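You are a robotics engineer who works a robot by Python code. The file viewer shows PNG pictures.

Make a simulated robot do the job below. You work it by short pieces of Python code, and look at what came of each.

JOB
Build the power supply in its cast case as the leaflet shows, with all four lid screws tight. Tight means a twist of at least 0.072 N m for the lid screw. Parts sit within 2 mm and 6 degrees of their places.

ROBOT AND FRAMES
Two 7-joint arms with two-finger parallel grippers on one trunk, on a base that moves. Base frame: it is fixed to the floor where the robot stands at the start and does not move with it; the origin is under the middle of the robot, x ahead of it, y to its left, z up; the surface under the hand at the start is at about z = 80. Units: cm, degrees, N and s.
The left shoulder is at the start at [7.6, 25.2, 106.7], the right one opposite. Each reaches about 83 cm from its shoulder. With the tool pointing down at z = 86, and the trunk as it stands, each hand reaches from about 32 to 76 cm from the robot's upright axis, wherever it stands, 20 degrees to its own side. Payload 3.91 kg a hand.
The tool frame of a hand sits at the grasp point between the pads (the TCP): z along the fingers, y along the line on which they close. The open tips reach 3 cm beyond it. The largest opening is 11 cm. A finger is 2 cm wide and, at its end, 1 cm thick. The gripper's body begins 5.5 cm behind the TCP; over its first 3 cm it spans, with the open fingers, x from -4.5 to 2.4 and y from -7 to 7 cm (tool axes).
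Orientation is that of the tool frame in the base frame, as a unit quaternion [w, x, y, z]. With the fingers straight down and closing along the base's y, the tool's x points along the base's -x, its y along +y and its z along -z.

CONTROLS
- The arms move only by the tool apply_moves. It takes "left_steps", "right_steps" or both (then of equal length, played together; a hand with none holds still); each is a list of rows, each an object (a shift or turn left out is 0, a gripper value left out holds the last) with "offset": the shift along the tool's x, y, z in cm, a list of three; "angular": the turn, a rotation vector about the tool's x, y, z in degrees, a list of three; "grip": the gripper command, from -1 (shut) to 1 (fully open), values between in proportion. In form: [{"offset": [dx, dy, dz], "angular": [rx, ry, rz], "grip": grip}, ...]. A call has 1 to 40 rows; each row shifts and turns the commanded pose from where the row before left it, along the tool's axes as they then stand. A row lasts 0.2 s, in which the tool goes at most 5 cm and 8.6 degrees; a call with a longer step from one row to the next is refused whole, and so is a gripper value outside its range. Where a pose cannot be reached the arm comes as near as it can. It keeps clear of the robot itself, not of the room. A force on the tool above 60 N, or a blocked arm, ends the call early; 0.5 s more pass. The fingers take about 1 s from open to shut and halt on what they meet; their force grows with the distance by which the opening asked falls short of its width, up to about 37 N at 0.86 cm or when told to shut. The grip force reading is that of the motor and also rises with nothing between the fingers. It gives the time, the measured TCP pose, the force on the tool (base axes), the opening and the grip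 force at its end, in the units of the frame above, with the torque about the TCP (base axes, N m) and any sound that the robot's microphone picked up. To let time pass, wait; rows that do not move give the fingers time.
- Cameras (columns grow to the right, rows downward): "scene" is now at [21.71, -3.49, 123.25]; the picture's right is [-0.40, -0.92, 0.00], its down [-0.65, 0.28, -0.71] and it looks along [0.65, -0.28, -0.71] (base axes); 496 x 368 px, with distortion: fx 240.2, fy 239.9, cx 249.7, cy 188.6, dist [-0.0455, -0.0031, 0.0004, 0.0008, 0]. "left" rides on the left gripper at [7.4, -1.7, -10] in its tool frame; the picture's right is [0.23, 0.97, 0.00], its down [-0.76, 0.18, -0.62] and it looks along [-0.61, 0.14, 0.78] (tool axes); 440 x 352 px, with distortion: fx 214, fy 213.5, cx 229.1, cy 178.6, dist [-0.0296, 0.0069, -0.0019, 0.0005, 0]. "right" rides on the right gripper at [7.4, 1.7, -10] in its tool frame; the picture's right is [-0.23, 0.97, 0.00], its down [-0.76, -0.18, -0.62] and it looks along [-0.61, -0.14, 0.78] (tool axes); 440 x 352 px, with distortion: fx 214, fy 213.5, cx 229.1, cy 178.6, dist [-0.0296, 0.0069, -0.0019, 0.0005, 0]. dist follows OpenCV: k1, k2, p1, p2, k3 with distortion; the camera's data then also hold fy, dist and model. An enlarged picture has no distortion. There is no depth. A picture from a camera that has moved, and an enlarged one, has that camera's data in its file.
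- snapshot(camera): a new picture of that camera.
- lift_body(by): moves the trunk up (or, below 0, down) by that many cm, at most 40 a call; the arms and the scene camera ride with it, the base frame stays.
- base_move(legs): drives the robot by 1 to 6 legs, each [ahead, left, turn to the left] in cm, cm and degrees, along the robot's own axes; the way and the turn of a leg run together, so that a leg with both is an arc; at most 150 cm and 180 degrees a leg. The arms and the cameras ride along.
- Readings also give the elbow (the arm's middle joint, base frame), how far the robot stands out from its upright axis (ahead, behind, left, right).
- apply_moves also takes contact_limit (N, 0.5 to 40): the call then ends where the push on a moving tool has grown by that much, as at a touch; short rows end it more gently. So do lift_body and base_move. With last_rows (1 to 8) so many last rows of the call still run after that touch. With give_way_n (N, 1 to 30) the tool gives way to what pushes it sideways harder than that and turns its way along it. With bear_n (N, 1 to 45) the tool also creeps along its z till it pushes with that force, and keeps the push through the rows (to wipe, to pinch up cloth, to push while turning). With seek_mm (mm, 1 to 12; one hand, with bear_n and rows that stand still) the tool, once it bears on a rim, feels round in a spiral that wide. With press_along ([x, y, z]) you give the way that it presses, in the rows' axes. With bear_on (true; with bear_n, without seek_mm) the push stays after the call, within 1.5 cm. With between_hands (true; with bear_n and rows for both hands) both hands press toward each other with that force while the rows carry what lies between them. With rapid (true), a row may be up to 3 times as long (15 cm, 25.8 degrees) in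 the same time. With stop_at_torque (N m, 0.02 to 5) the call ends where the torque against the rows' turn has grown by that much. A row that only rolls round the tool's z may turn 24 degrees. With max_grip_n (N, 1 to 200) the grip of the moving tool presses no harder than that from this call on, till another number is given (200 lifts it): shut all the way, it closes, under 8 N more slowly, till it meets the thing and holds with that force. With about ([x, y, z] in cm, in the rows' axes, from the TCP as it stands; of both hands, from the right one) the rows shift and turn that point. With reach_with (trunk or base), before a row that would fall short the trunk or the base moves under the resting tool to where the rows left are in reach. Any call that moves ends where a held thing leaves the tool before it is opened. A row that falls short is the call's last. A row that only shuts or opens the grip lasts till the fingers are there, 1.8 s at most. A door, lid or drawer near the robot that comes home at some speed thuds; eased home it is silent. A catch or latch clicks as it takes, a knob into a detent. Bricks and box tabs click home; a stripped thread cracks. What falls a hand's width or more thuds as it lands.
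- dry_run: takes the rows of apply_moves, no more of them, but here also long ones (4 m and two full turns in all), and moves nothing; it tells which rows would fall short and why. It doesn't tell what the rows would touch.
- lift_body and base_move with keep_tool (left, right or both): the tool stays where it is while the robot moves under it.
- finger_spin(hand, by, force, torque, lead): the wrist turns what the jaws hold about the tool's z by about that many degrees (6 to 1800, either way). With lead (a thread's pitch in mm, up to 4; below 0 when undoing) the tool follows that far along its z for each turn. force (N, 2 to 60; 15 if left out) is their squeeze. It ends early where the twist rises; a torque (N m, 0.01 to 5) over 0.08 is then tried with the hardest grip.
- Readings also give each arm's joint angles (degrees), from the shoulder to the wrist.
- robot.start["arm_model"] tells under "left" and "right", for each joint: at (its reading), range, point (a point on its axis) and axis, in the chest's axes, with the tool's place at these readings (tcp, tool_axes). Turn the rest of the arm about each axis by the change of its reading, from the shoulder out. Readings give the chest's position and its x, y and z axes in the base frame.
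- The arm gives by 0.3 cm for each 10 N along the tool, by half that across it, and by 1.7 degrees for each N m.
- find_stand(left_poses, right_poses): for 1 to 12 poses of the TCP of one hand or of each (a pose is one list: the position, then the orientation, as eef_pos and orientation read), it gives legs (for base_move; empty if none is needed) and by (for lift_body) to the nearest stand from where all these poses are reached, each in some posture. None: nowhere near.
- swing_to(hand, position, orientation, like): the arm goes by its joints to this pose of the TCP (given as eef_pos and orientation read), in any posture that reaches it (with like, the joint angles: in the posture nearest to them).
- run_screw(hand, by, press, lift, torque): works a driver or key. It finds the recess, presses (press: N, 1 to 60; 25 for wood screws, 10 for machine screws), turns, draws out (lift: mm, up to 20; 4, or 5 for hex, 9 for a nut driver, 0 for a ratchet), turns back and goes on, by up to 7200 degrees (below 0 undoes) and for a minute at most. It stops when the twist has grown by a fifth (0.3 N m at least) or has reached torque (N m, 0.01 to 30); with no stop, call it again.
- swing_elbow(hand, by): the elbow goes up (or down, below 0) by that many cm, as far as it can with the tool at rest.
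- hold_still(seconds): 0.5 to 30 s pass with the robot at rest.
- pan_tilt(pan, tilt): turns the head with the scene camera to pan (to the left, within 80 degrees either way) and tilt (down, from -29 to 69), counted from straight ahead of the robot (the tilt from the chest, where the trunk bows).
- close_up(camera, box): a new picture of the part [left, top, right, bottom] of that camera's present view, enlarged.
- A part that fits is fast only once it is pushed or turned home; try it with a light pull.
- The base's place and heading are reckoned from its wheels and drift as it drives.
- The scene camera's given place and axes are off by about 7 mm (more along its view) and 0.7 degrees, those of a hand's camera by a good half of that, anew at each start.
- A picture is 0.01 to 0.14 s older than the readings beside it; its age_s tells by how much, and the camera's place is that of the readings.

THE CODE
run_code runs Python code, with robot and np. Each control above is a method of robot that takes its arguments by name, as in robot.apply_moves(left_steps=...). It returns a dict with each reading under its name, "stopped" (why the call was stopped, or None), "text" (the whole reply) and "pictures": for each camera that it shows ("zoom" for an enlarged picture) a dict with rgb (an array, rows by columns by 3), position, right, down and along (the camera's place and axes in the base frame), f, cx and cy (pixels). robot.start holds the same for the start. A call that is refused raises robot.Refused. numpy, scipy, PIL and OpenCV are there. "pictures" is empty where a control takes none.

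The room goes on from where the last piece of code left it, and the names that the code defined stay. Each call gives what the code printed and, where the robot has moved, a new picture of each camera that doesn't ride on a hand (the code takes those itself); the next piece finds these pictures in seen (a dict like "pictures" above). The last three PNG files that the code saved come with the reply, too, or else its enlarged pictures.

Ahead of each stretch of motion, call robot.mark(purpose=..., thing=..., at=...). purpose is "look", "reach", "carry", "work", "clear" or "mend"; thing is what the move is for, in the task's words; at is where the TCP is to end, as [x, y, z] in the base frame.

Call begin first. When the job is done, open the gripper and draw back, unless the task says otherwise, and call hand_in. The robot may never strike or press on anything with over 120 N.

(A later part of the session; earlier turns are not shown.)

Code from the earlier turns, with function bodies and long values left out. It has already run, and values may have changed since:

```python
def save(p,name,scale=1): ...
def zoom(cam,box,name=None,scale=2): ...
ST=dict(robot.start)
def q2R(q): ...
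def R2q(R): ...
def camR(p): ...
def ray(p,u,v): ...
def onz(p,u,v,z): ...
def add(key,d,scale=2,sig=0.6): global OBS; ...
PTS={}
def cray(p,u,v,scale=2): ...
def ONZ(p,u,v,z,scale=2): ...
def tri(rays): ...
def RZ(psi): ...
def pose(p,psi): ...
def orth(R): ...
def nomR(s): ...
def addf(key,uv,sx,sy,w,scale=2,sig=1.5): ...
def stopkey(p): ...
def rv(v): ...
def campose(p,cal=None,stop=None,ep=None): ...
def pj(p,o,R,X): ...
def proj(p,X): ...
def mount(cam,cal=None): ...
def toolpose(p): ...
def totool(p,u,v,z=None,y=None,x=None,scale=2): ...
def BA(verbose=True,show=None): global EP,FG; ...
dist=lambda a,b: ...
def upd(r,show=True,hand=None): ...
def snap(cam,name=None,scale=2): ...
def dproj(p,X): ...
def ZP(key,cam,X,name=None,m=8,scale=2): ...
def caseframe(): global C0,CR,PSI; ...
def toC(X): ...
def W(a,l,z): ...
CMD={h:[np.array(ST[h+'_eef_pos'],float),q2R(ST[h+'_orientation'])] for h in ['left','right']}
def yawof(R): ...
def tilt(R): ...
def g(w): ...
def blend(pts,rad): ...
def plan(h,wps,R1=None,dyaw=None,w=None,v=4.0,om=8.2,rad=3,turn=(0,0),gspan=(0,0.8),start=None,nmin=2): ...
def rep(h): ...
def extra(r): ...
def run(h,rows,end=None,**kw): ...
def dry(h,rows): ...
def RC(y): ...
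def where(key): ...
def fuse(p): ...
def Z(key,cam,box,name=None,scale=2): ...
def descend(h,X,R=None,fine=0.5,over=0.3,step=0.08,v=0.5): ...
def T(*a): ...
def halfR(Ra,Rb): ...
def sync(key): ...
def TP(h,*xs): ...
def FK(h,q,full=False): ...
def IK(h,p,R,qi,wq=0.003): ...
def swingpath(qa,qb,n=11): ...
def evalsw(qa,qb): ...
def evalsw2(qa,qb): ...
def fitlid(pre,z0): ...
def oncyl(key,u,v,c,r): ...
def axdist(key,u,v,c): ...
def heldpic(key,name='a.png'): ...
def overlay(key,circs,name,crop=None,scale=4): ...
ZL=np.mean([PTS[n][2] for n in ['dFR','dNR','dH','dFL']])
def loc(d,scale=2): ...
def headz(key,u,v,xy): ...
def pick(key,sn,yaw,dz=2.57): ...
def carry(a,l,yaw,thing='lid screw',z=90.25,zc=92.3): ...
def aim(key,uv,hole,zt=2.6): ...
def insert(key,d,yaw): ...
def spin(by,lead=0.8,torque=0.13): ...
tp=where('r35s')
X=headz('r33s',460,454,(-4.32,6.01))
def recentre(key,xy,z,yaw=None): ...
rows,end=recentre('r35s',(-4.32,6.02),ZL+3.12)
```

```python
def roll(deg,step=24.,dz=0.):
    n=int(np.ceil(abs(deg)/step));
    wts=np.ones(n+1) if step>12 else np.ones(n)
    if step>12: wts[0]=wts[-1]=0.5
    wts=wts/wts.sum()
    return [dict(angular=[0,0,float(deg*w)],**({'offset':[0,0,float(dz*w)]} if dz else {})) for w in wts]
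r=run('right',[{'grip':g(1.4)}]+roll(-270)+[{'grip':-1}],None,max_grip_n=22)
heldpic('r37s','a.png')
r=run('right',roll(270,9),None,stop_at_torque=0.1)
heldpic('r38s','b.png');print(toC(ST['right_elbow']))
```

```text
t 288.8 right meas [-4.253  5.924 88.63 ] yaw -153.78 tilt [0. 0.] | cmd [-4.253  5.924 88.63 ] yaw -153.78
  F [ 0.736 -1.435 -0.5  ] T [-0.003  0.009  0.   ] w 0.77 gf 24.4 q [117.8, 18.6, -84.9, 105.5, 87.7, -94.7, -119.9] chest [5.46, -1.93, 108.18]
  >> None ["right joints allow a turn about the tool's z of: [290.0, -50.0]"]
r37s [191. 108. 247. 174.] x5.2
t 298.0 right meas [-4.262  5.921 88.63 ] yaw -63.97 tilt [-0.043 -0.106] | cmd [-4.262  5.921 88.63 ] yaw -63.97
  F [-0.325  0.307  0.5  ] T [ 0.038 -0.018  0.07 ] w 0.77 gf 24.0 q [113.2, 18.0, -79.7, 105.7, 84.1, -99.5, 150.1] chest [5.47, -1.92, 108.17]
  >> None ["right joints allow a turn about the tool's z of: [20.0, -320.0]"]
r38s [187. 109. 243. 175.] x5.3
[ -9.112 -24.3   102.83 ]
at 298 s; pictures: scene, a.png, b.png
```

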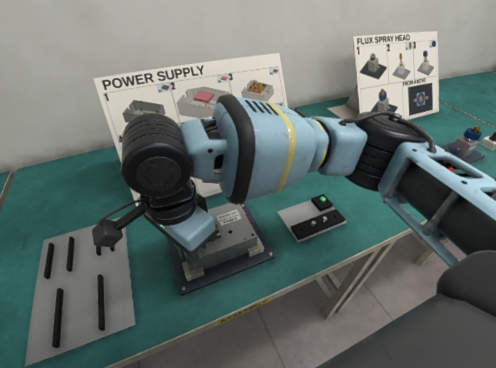

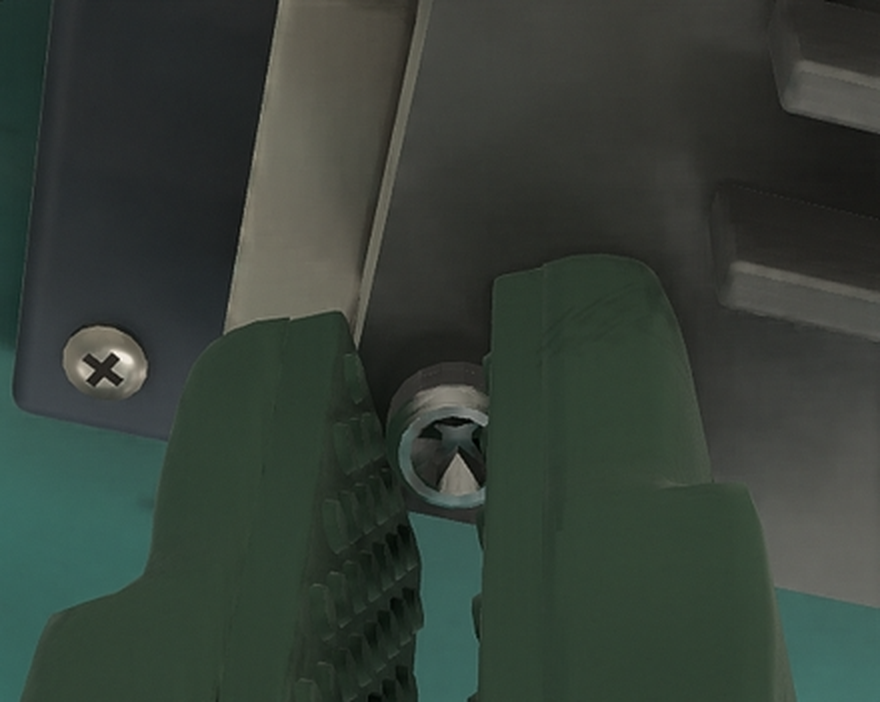

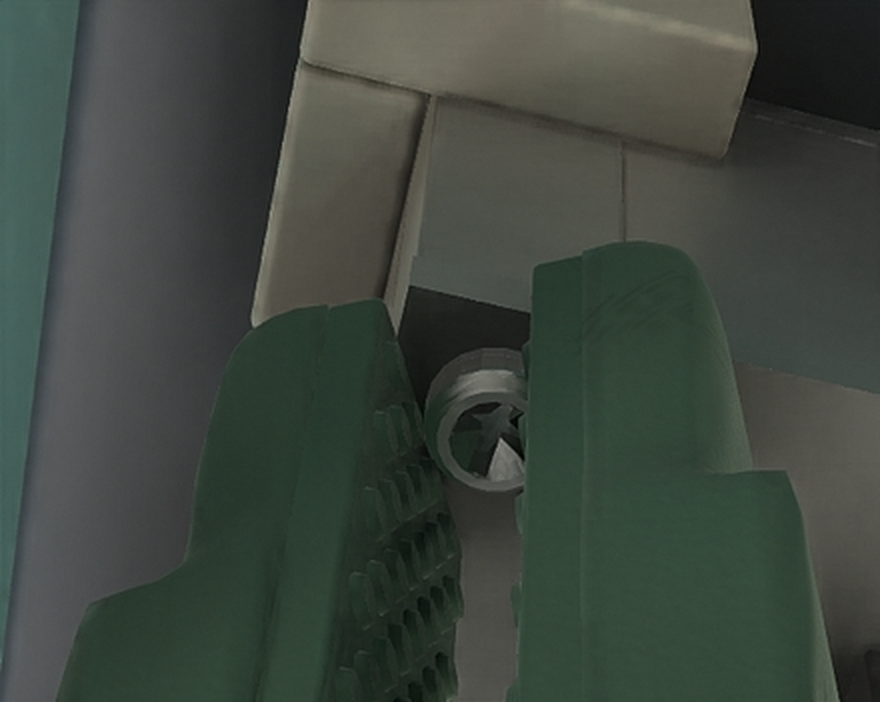

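```python
r=run('right',[{'grip':-1}],None,max_grip_n=200)
r=run('right',roll(14,3.5),None,stop_at_torque=0.12)
print(r['text'])
heldpic('r39s','a.png');print(robot.snapshot(camera='right')['text'])
```

```text
t 298.2 right meas [-4.262  5.921 88.63 ] yaw -63.97 tilt [0. 0.] | cmd [-4.262  5.921 88.63 ] yaw -63.97
  F [0.06  0.128 0.   ] T [ 0.016 -0.015 -0.01 ] w 0.77 gf 23.3 q [113.2, 18.0, -79.7, 105.7, 84.1, -99.5, 150.1] chest [5.46, -1.92, 108.17]
  >> None ['left_mean force: [-0.06, 0.04, -0.4]', 'right_mean force: [0.1, 0.15, 0.06]', "right joints allow a turn about the tool's z of: [20.0, -320.0]"]
t 299.8 right meas [-4.259  5.911 88.63 ] yaw -78.15 tilt [ 0.1   -0.056] | cmd [-4.259  5.911 88.63 ] yaw -78.15
  F [-1.008 -0.155 -0.3  ] T [-0.012 -0.026  0.07 ] w 0.76 gf 23.6 q [113.0, 18.0, -79.5, 105.7, 84.0, -99.7, 164.1] chest [5.46, -1.92, 108.17]
  >> None ["right joints allow a turn about the tool's z of: [10.0, -330.0]"]
t: 299.8
left_eef_pos: [48.63, 8.09, 99.99]
left_orientation: [-0.002, 0.0, 1.0, 0.001]
left_ft_force: [0.6, -0.5, -0.5]
left_torque: [0.0, 0.0, 0.01]
left_width: 6.46
left_finger_force: 0.1
left_joint angles: [132.4, 55.0, -80.5, 119.8, 104.9, -102.7, 87.3]
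left_elbow: [44.57, 37.58, 111.54]
right_eef_pos: [40.99, -18.12, 88.63]
right_orientation: [0.001, 0.756, 0.655, 0.0]
right_ft_force: [-1.0, 0.2, -0.3]
right_torque: [-0.02, -0.02, 0.07]
right_width: 0.76
right_finger_force: 23.6
right_joint angles: [113.0, 18.0, -79.5, 105.7, 84.0, -99.7, 164.1]
right_elbow: [26.08, -44.84, 102.83]
right joints allow a turn about the tool's z of: [10.0, -330.0]
trunk travel left (down, up): [-33.5, 18.0]
robot x, y, heading: [-0.09, 0.02, -20.4]
stands out: [50.7, 31.0, 57.6, 38.7]
chest position: [5.46, -1.92, 108.17]
chest axes: [[0.798, -0.2954, -0.5254], [0.3472, 0.9378, 0.0], [0.4927, -0.1824, 0.8509]]
head pan, tilt: [-23.6, 44.9]
r39s [189. 112. 244. 177.] x5.3
taken
at 300 s; pictures: scene, a.png
```

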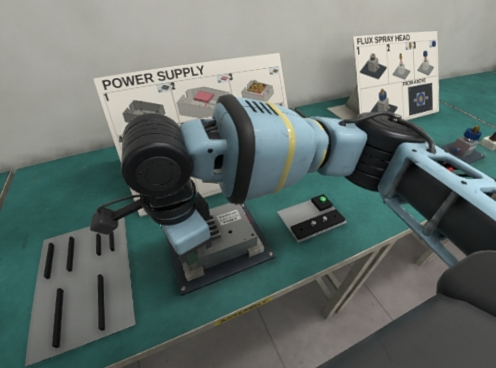

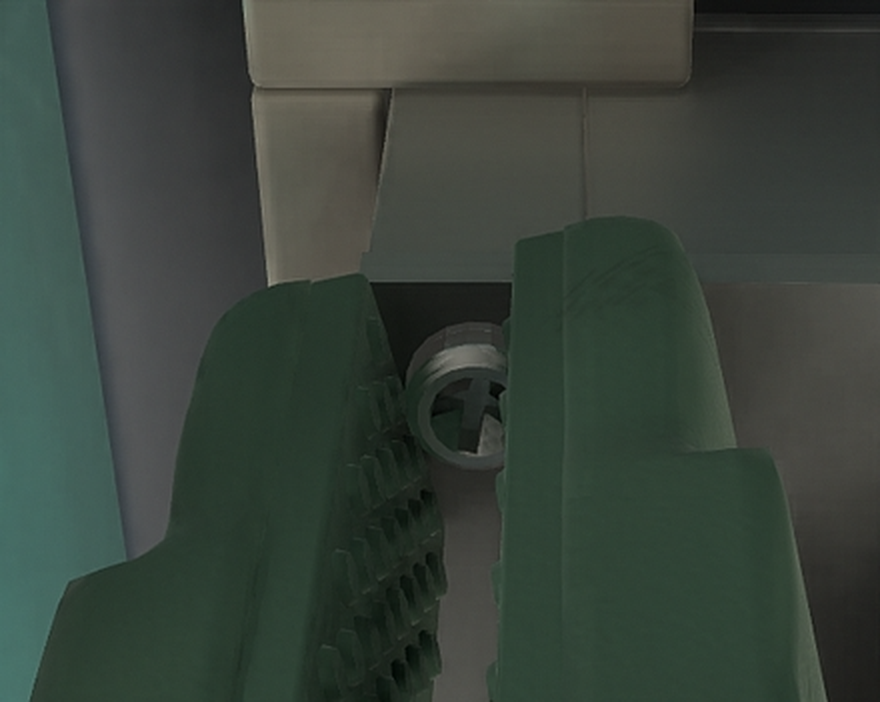

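```python
r=run('right',[{'grip':g(1.4)}]+roll(-120)+[{'grip':-1}],None,max_grip_n=200)
heldpic('r40s','a.png')
r=run('right',roll(40,5),None,stop_at_torque=0.13)
heldpic('r41s','b.png');
```

```text
t 302.1 right meas [-4.256  5.934 88.67 ] yaw 42.18 tilt [-0.294 -0.178] | cmd [-4.256  5.934 88.67 ] yaw 42.18
  F [0.025 0.222 0.2  ] T [-0.003  0.009  0.04 ] w 0.73 gf 37.1 q [115.9, 18.3, -82.8, 105.4, 86.3, -96.9, 44.0] chest [5.55, -1.95, 108.29]
  >> None ["right joints allow a turn about the tool's z of: [130.0, -210.0]"]
r40s [187. 107. 243. 174.] x5.2
t 304.9 right meas [-4.207  6.09  88.76 ] yaw 2.20 tilt [ 0.022 -0.112] | cmd [-4.207  6.09  88.76 ] yaw 2.20
  F [-1.008 -0.155  0.2  ] T [-0.047 -0.017  0.11 ] w 0.75 gf 37.0 q [114.8, 18.3, -81.4, 105.7, 85.4, -98.0, 84.2] chest [5.56, -1.95, 108.24]
  >> None ["right joints allow a turn about the tool's z of: [90.0, -250.0]"]
r41s [190. 110. 246. 176.] x5.2
at 305 s; pictures: scene, a.png, b.png
```

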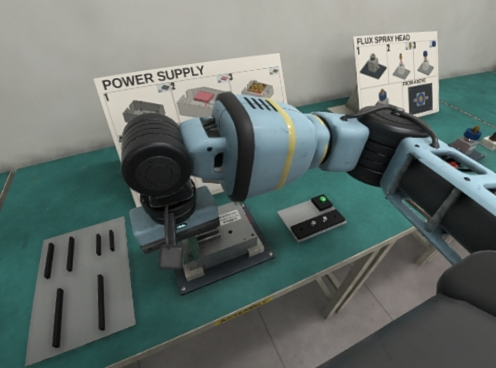

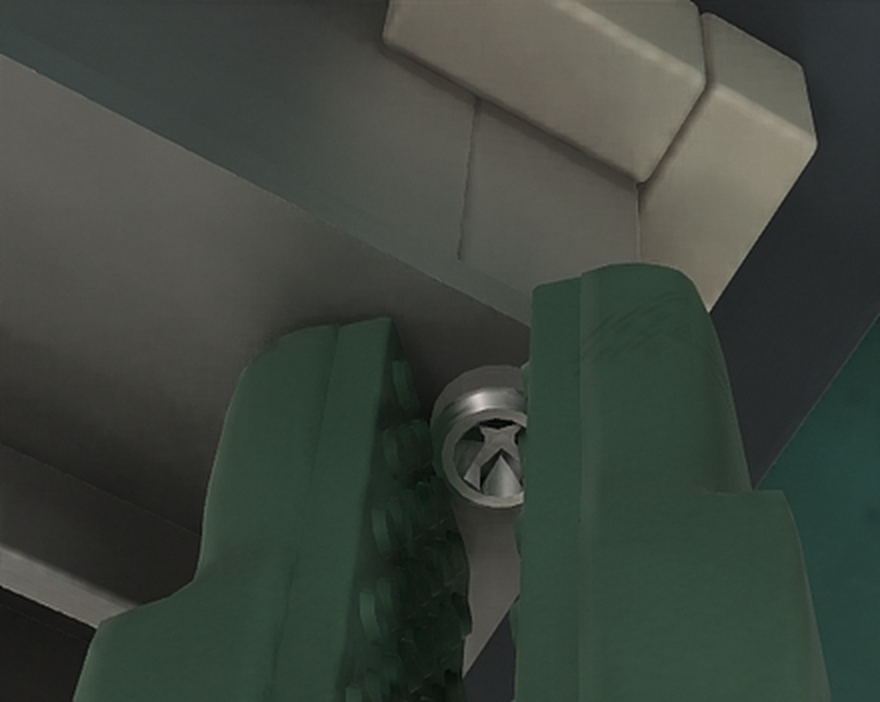

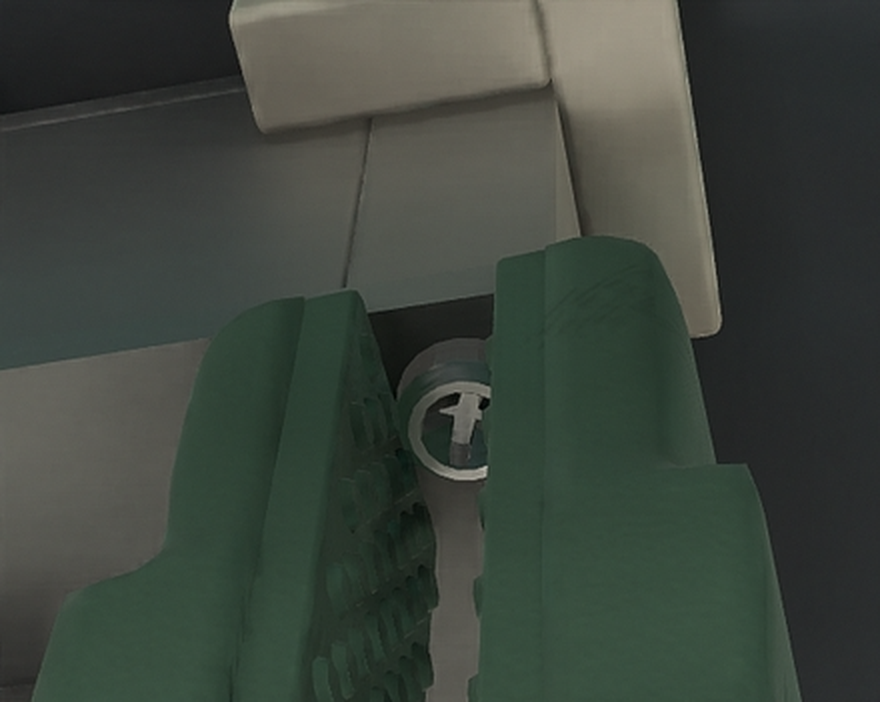

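```python
robot.mark(purpose='clear',thing='lid screw',at=W(-4.3,6,91).tolist())
r=run('right',[{'grip':g(1.6)}],None)
CMD['right'][0]=W(-4.31,6.02,88.66)
rows,end=plan('right',[W(-4.31,6.02,91),W(4.29,-5.99,91),W(4.29,-5.99,89.3)],RC(80),rad=[1.3,1.4],turn=(1.5,0.5),v=3)
rows+=[{}]
if 'every row' in dry('right',rows):
    robot.mark(purpose='mend',thing='lid screw',at=W(4.3,-6,88.62).tolist())
    r=run('right',rows,end)
    heldpic('r42s');ZP('r42lid','right',['dH','dFR','labFL','dNR'],'b.png',m=14);ZP('s42s','scene',['dNL','dFL','dH'],'c.png',m=8)
```

```text
t 305.4 right meas [-4.207  6.09  88.76 ] yaw 2.20 tilt [0. 0.] | cmd [-4.207  6.09  88.76 ] yaw 2.20
  F [-0.103  0.282  0.5  ] T [-0.026  0.012 -0.01 ] w 1.62 gf 0.1 q [114.8, 18.3, -81.4, 105.7, 85.4, -98.0, 84.2] chest [5.56, -1.95, 108.24]
  >> None ['left_mean force: [-0.38, -0.13, -0.15]', 'right_mean force: [-0.29, 0.3, -0.02]', "right joints allow a turn about the tool's z of: [90.0, -250.0]"]
15 rows: every row is in reach
t 308.5 right meas [ 4.271 -6.125 89.4  ] yaw 79.88 tilt [-0.088  0.074] | cmd [ 4.29 -5.99 89.3 ] yaw 80.00
  F [ 0.359 -0.401  0.5  ] T [ 0.003 -0.009  0.02 ] w 1.62 gf 0.1 q [115.9, 32.6, -80.4, 96.6, 86.2, -97.0, -16.7] chest [5.55, -1.95, 108.31]
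  >> None ["right joints allow a turn about the tool's z of: [190.0, -150.0]"]
r42s [188. 108. 244. 175.] x5.2
r42lid [207.  81. 361. 198.] x2.8
s42s [171. 214. 238. 266.] x7.0
at 309 s; pictures: scene, a.png, b.png, c.png
```

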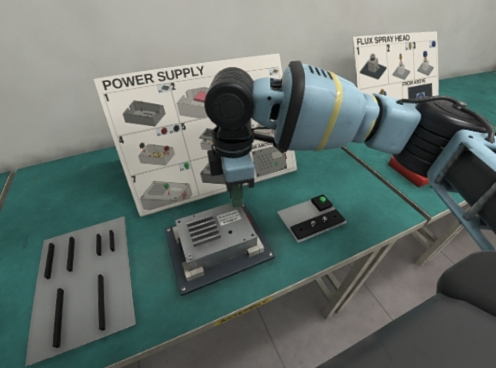

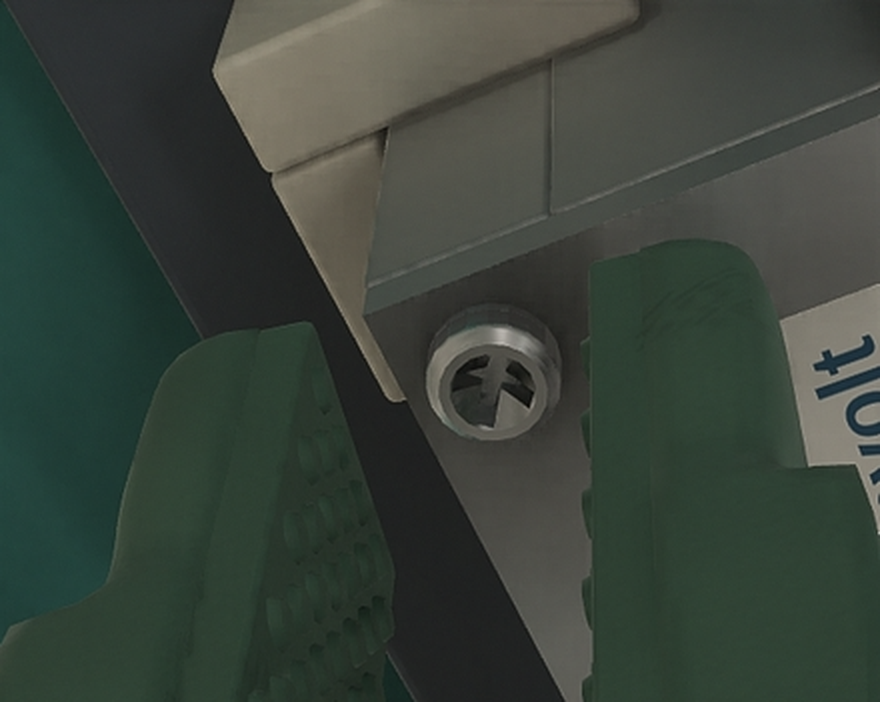

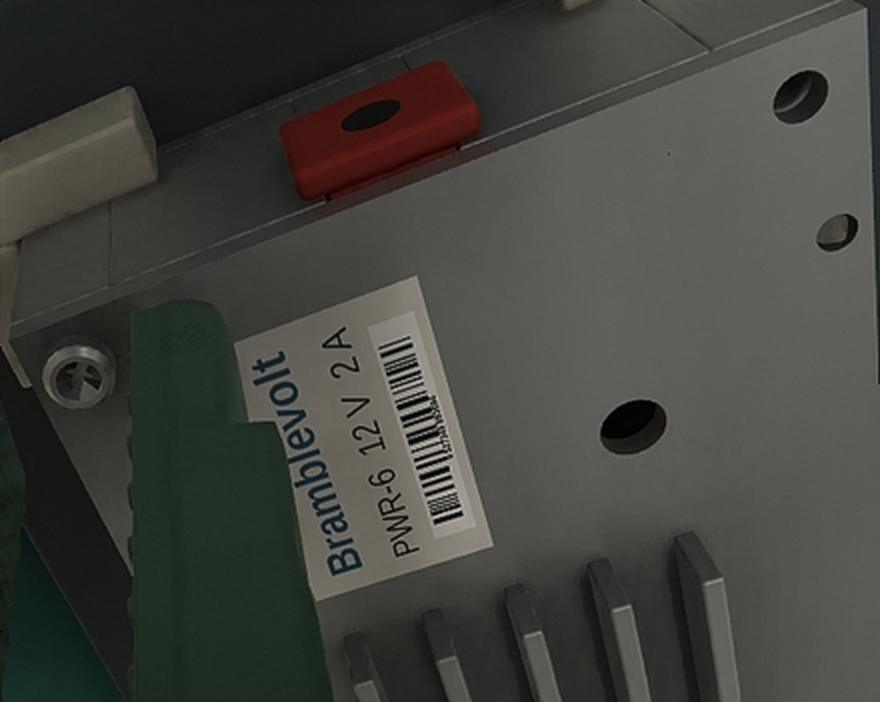

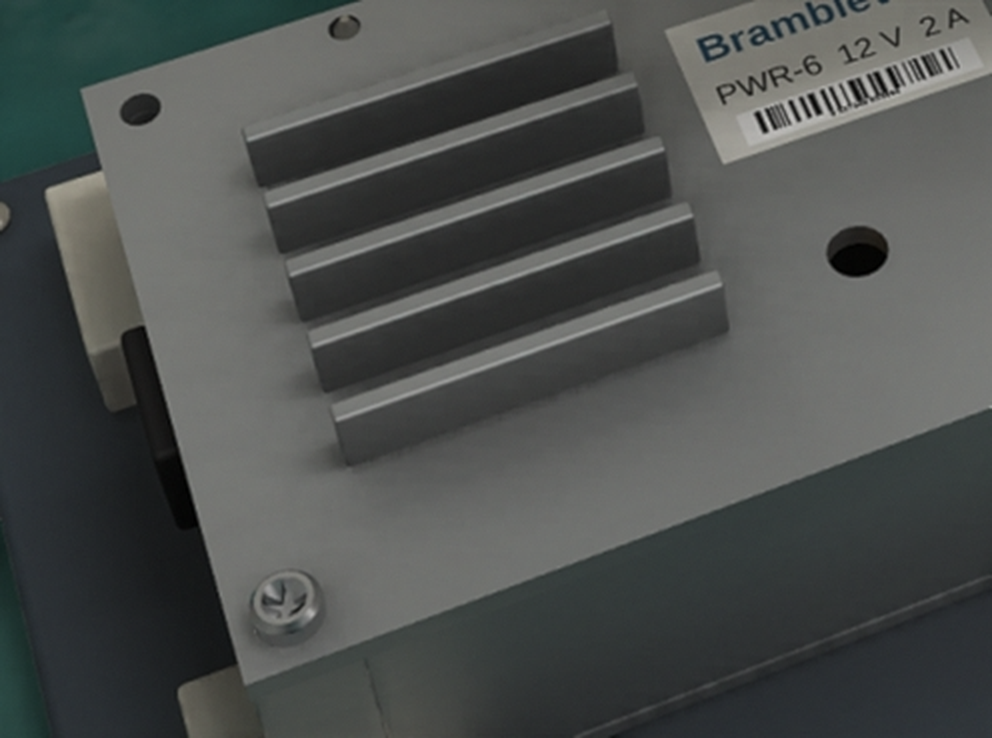

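```python
loc({'r42lid':dict(dNR=(801,97),dH=(633.5,427),dpN=(837.5,232.5),labNR=(416.5,276),labNL=(494,546),labFL=(317,601))});tp=where('r42s')
loc({'s42s':dict(dFL=(140.5,109),dH=(857.5,251.5),dpF=(344.5,27),labNL=(724,164),labFL=(664,30))})
print('NL head',headz('s42s',284,597.5,(-4.32,6.01))-[0,0,ZL])
X,e=T(('r42s',493,390.5),('s30s',485,207.5));print('FR head',X-[0,0,ZL],e)
rows,end=recentre('r42s',X[:2],ZL+3.06)
r=run('right',rows+[{'grip':-1}],end,max_grip_n=200)
heldpic('r43s','a.png')
r=run('right',roll(40,5),None,stop_at_torque=0.13)
heldpic('r44s','b.png');
```

```text
loc ['r42lid'] [ 0.072 -0.036  0.052  0.078 -0.002  0.169] max res px 0.73
vis [ 4.31  -6.069 89.449] yaw 79.95 tilt [-0.281  0.238] | cmd [ 4.29 -5.99 89.3 ] yaw 80.00 stop [ 0.072 -0.036  0.052  0.078 -0.002  0.169]
loc ['s42s'] [-0.041 -0.03   0.008 -0.099  0.084  0.275] max res px 0.55
NL head [-4.32   6.011  0.39 ]
FR head [ 4.302 -5.993  0.349] [0. 0.]
t 309.9 right meas [ 4.302 -5.858 88.61 ] yaw 79.62 tilt [ 0.41  -0.047] | cmd [ 4.302 -5.993 88.599] yaw 79.91
  F [-1.673 -1.249  4.9  ] T [-0.051  0.024 -0.02 ] w 0.72 gf 37.0 q [115.2, 32.5, -80.7, 97.1, 85.0, -96.3, -16.0] chest [5.53, -1.94, 108.31]
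  >> None ["right joints allow a turn about the tool's z of: [190.0, -150.0]"]
r43s [189. 108. 245. 175.] x5.2
t 311.1 right meas [ 4.318 -5.874 88.6  ] yaw 69.32 tilt [ 0.081 -0.081] | cmd [ 4.318 -5.874 88.6  ] yaw 69.32
  F [-0.136 -0.795  0.   ] T [-0.009  0.082 -0.07 ] w 0.73 gf 36.8 q [114.7, 32.4, -80.0, 96.9, 84.7, -96.9, -6.0] chest [5.55, -1.95, 108.3]
  >> stopped in row 3 (right hand): the torque grew by the amount asked; the commanded pose is now the measured one ["right joints allow a turn about the tool's z of: [180.0, -160.0]", 'stopped in row 3 (right hand): the torque grew by the amount asked; the commanded pose is now the measured one']
r44s [189. 108. 244. 174.] x5.3
at 311 s; pictures: scene, a.png, b.png
```

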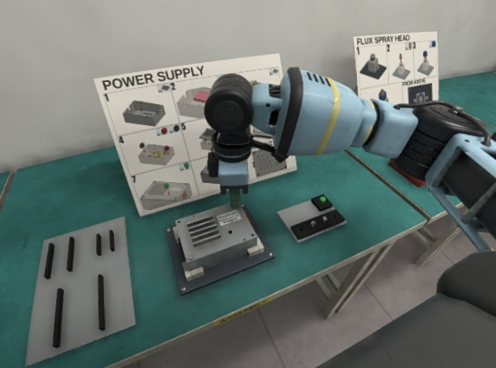

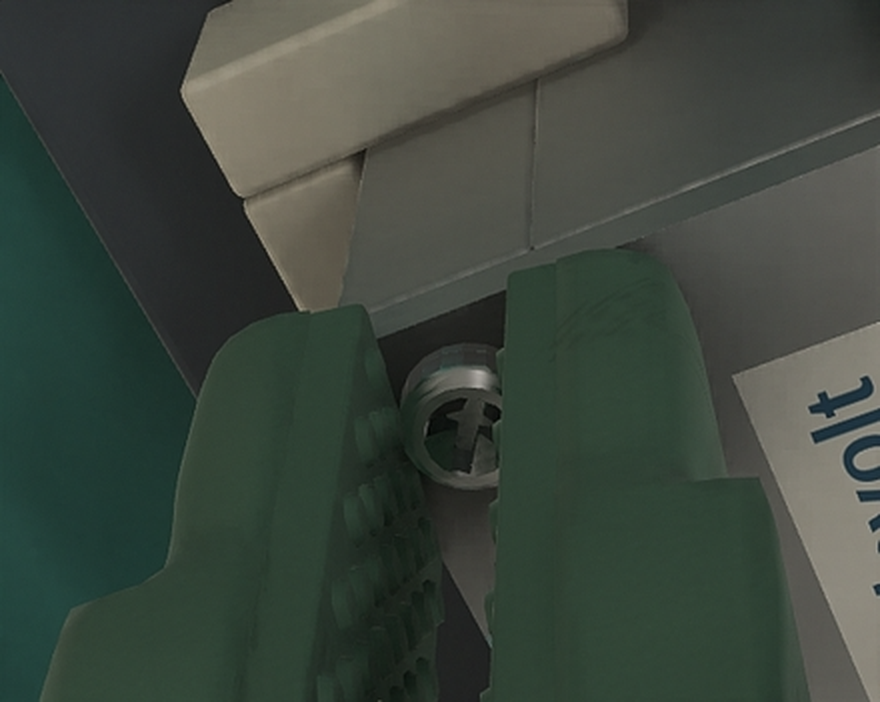

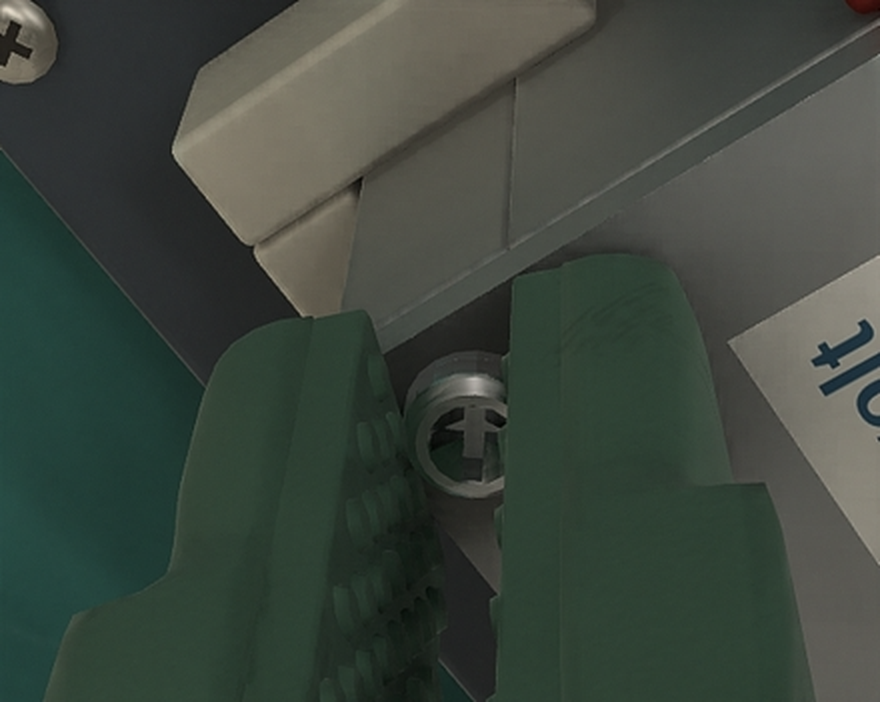

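```python
r=run('right',roll(15,5),None)
heldpic('r45s','b.png');
```

```text
t 312.1 right meas [ 4.328 -5.902 88.6  ] yaw 54.48 tilt [ 0.23  -0.113] | cmd [ 4.328 -5.902 88.6  ] yaw 54.48
  F [-0.103  0.282 -0.5  ] T [ 0.03  -0.053  0.12 ] w 0.73 gf 36.8 q [114.1, 32.3, -79.1, 96.9, 84.2, -97.5, 8.7] chest [5.55, -1.95, 108.31]
  >> None ["right joints allow a turn about the tool's z of: [160.0, -180.0]"]
r45s [189. 109. 245. 175.] x5.2
at 312 s; pictures: scene, b.png
```

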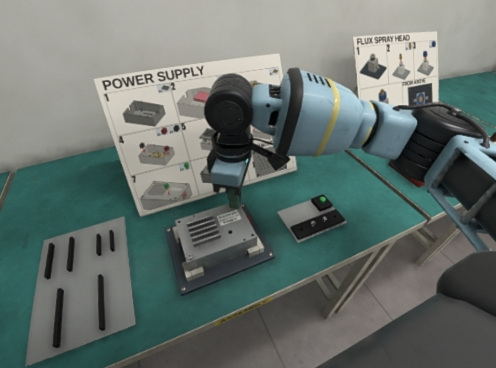

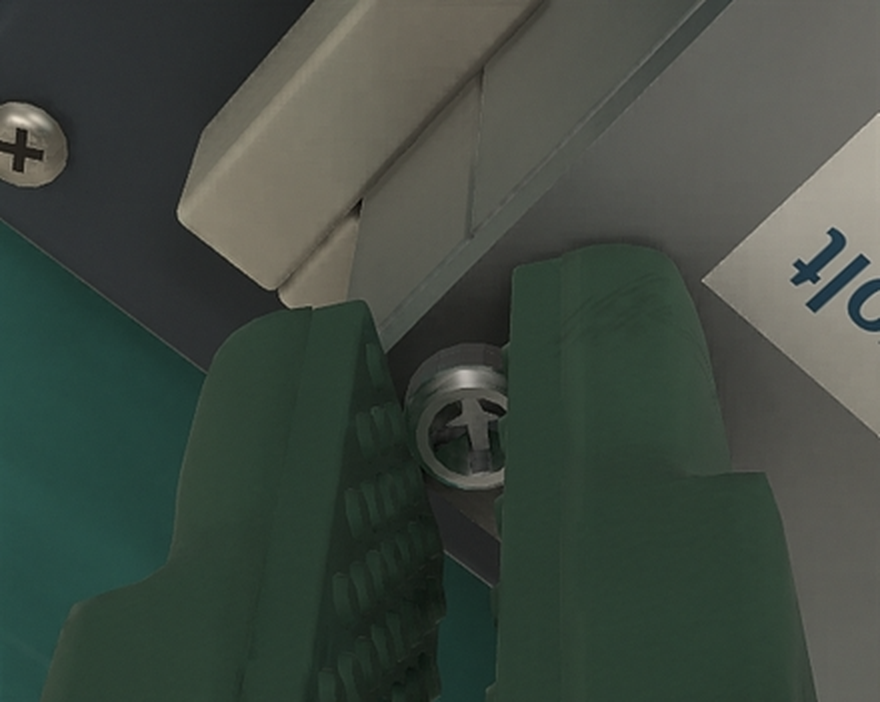

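```python
def toscrew(frm,sn,yaw,key):
    robot.mark(purpose='clear',thing='lid screw',at=W(frm[0],frm[1],91).tolist())
    run('right',[{'grip':g(1.5)}],None)
    CMD['right'][0]=W(*frm);S=toC(sn)
    rows,end=plan('right',[W(frm[0],frm[1],91.2),W(S[0],S[1],90.5),W(S[0],S[1],85.8)],RC(yaw),w=2.0,rad=[1.4,3],turn=(1.5,1),v=3.5,gspan=(0.4,0.8))
    rows+=[{}]
    assert 'every row' in dry('right',rows)
    robot.mark(purpose='reach',thing='lid screw',at=W(S[0],S[1],84.45).tolist())
    run('right',rows,end)
    ZP(key+'s','right',[sn],'a.png',m=28)
    ZP(key+'C','right',['sc2','sc3','uNL','uNR','uFL'],'b.png',m=8)
toscrew((4.3,-5.97,88.6),'sc2',45,'r46')
```

```text
t 312.6 right meas [ 4.319 -5.905 88.6  ] yaw 54.48 tilt [ 0.23  -0.113] | cmd [ 4.319 -5.905 88.6  ] yaw 54.48
  F [ 0.231 -0.342 -0.7  ] T [-0.009 -0.003  0.   ] w 1.51 gf 0.1 q [114.1, 32.3, -79.1, 96.9, 84.2, -97.5, 8.8] chest [5.55, -1.95, 108.31]
  >> None ['left_mean force: [-0.07, 0.19, -0.08]', 'right_mean force: [-0.07, 0.17, 0.16]', "right joints allow a turn about the tool's z of: [160.0, -180.0]"]
11 rows: every row is in reach
t 315.0 right meas [ -4.503 -20.33   85.69 ] yaw 44.99 tilt [0.132 0.22 ] | cmd [ -4.5   -20.464  85.8  ] yaw 45.00
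  F [ 0.146 -0.692 -0.3  ] T [0.005 0.044 0.03 ] w 2.0 gf 0.1 q [108.3, 62.1, -78.5, 119.8, 84.5, -92.5, 11.7] chest [5.55, -1.95, 108.3]
  >> None ["right joints allow a turn about the tool's z of: [160.0, -180.0]"]
r46s [193. 113. 249. 169.] x6.2
r46C [117.  31. 296. 216.] x1.9
at 315 s; pictures: scene, a.png, b.png
```

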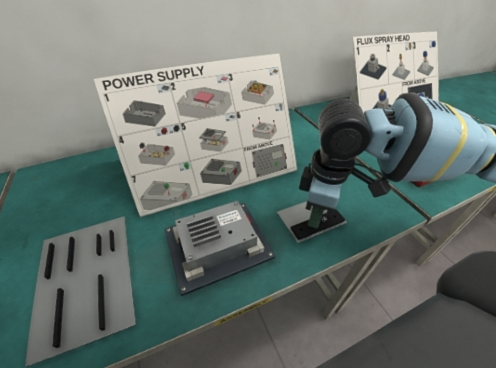

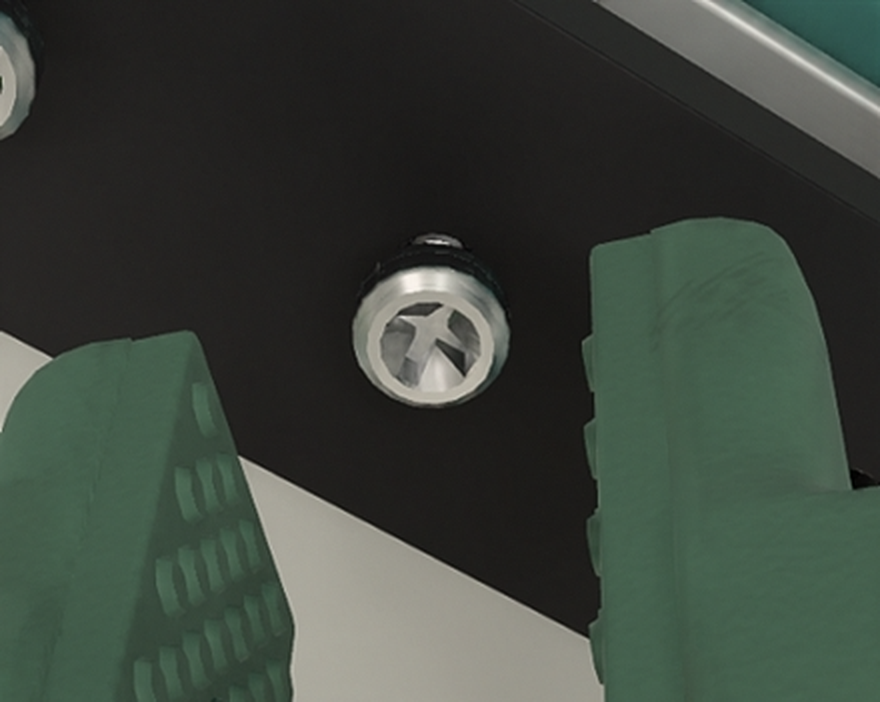

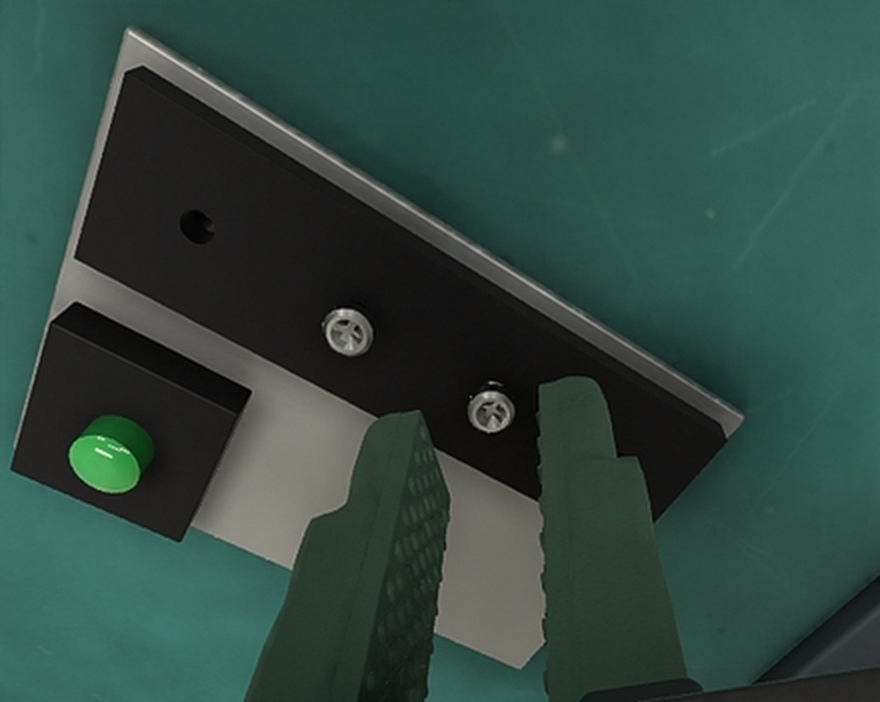

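```python
loc({'r46s':dict(sc2=(431,347.5)),'r46C':dict(sc3=(347,334.5),uNL=(746,416),uNR=(129,27),uFL=(521,669))})
pick('r46s','sc2',45);heldpic('r47s',None)
assert 0.75<ST['right_width']<0.95
carry(4.28,6.02,45)
heldpic('r48s');ZP('r48lid','right',['dFL','dNL','dH','labFR','fFL'],'b.png',m=10);
```

```text
loc ['r46s', 'r46C'] [ 0.011  0.019  0.059 -0.071 -0.115 -0.029] max res px 1.10
vis [ -4.466 -20.382  85.852] yaw 44.89 tilt [0.168 0.191] | cmd [ -4.5   -20.464  85.8  ] yaw 45.00 stop [ 0.011  0.019  0.059 -0.071 -0.115 -0.029]
t 317.2 right meas [ -4.481 -20.45   84.32 ] yaw 44.86 tilt [-0.097 -0.061] | cmd [ -4.5   -20.464  84.439] yaw 45.00
  F [-0.042 -0.76  -0.6  ] T [-0.026  0.012 -0.02 ] w 0.79 gf 25.7 q [106.7, 61.9, -79.2, 119.4, 82.7, -91.4, 11.6] chest [5.55, -1.95, 108.3]
  >> None ["right joints allow a turn about the tool's z of: [160.0, -180.0]"]
r47s [191. 108. 246. 175.] x5.3
17 rows: every row is in reach
t 320.8 right meas [ 4.246  5.969 90.12 ] yaw 44.86 tilt [-0.193 -0.123] | cmd [ 4.28  6.02 90.25] yaw 45.00
  F [1.606 0.266 0.2  ] T [-0.007  0.019 -0.01 ] w 0.79 gf 25.3 q [116.9, 14.0, -79.9, 85.8, 84.7, -98.7, 25.8] chest [5.46, -2.1, 108.12]
  >> None ["right joints allow a turn about the tool's z of: [150.0, -190.0]"]
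r48s [189. 109. 244. 175.] x5.3
r48lid [ 42.   0. 314. 161.] x1.6
at 321 s; pictures: scene, a.png, b.png
```

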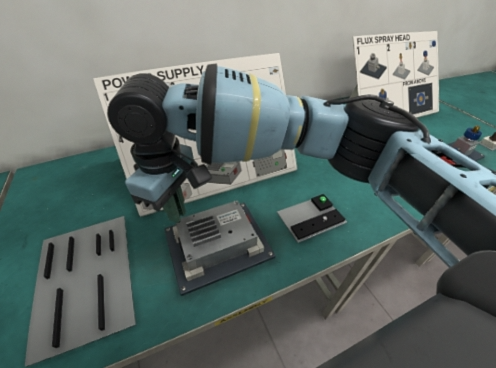

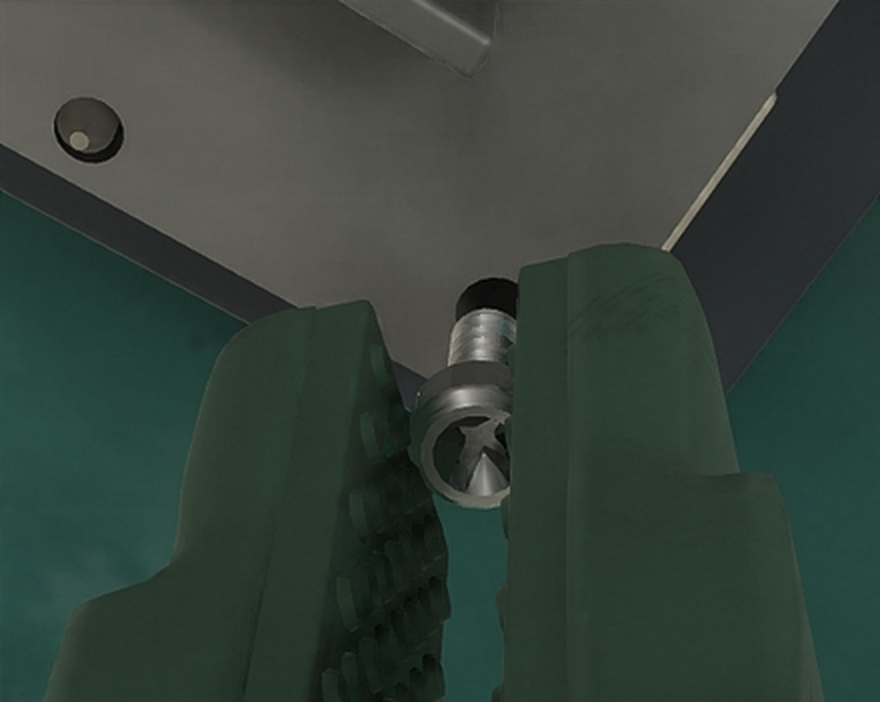

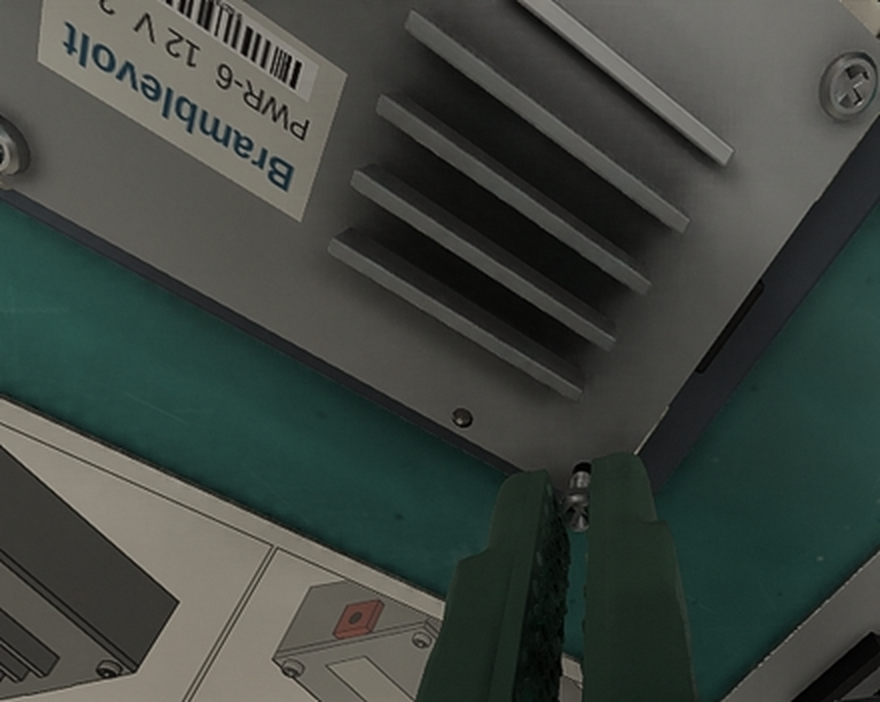

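```python
PTS['hNL']=W(-4.325,6.01,ZL+0.375);PTS['hFR']=W(4.295,-5.99,ZL+0.365)
loc({'r48lid':dict(labNL=(347,73),labFL=(301,222),labFR=(37,61),hNL=(853,87)),'r48s':dict(dFL=(493,311),dpF=(89,129.5))})
d=aim('r48s',(475,455),'dFL',zt=2.57)
```

```text
loc ['r48lid', 'r48s'] [-0.09  -0.057  0.052  0.083 -0.074  0.49 ] max res px 0.96
vis [ 4.151  5.959 90.21 ] yaw 45.27 tilt [ 0.036 -0.014] | cmd [ 4.28  6.02 90.25] yaw 45.00 stop [-0.09  -0.057  0.052  0.083 -0.074  0.49 ]
in tool [-0.019 -0.043  2.57 ] tip [ 4.197  5.941 86.06 ] hole [ 4.24   6.045 85.541] delta [ 0.042  0.104 -0.519]
at 321 s; pictures: a.png
```

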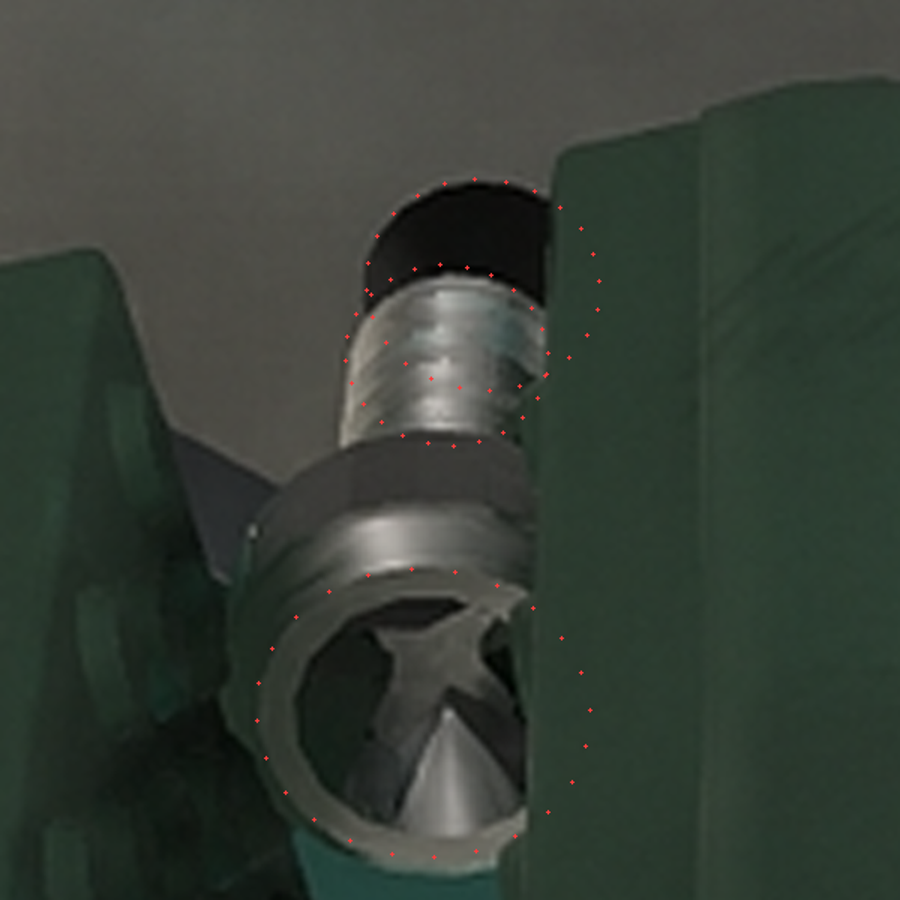

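```python
insert('r48s',d-[0,0.02,0],45)
heldpic('r49s');ZP('r49lid','right',['dFL','dNL','dH','labFR','fFL'],'b.png',m=10);
```

```text
t 324.7 right meas [ 4.278  6.087 88.81 ] yaw 44.86 tilt [-0.097 -0.061] | cmd [ 4.278  6.087 88.81 ] yaw 44.86
  F [ 1.273 -0.281 -0.3  ] T [-0.006 -0.013 -0.02 ] w 0.79 gf 25.4 q [116.0, 14.0, -81.4, 85.5, 84.0, -96.9, 25.5] chest [5.45, -1.97, 108.35]
  >> stopped in row 17 (right hand): the force on the tool changed by as much as was asked; the commanded pose now lies on the row's line, as far along as the tool got ["right joints allow a turn about the tool's z of: [150.0, -190.0]", "stopped in row 17 (right hand): the force on the tool changed by as much as was asked; the commanded pose now lies on the row's line, as far along as the tool got"]
4 13
r49s [190. 107. 245. 174.] x5.3
r49lid [ 22.   0. 322. 167.] x1.4
at 325 s; pictures: scene, a.png, b.png
```

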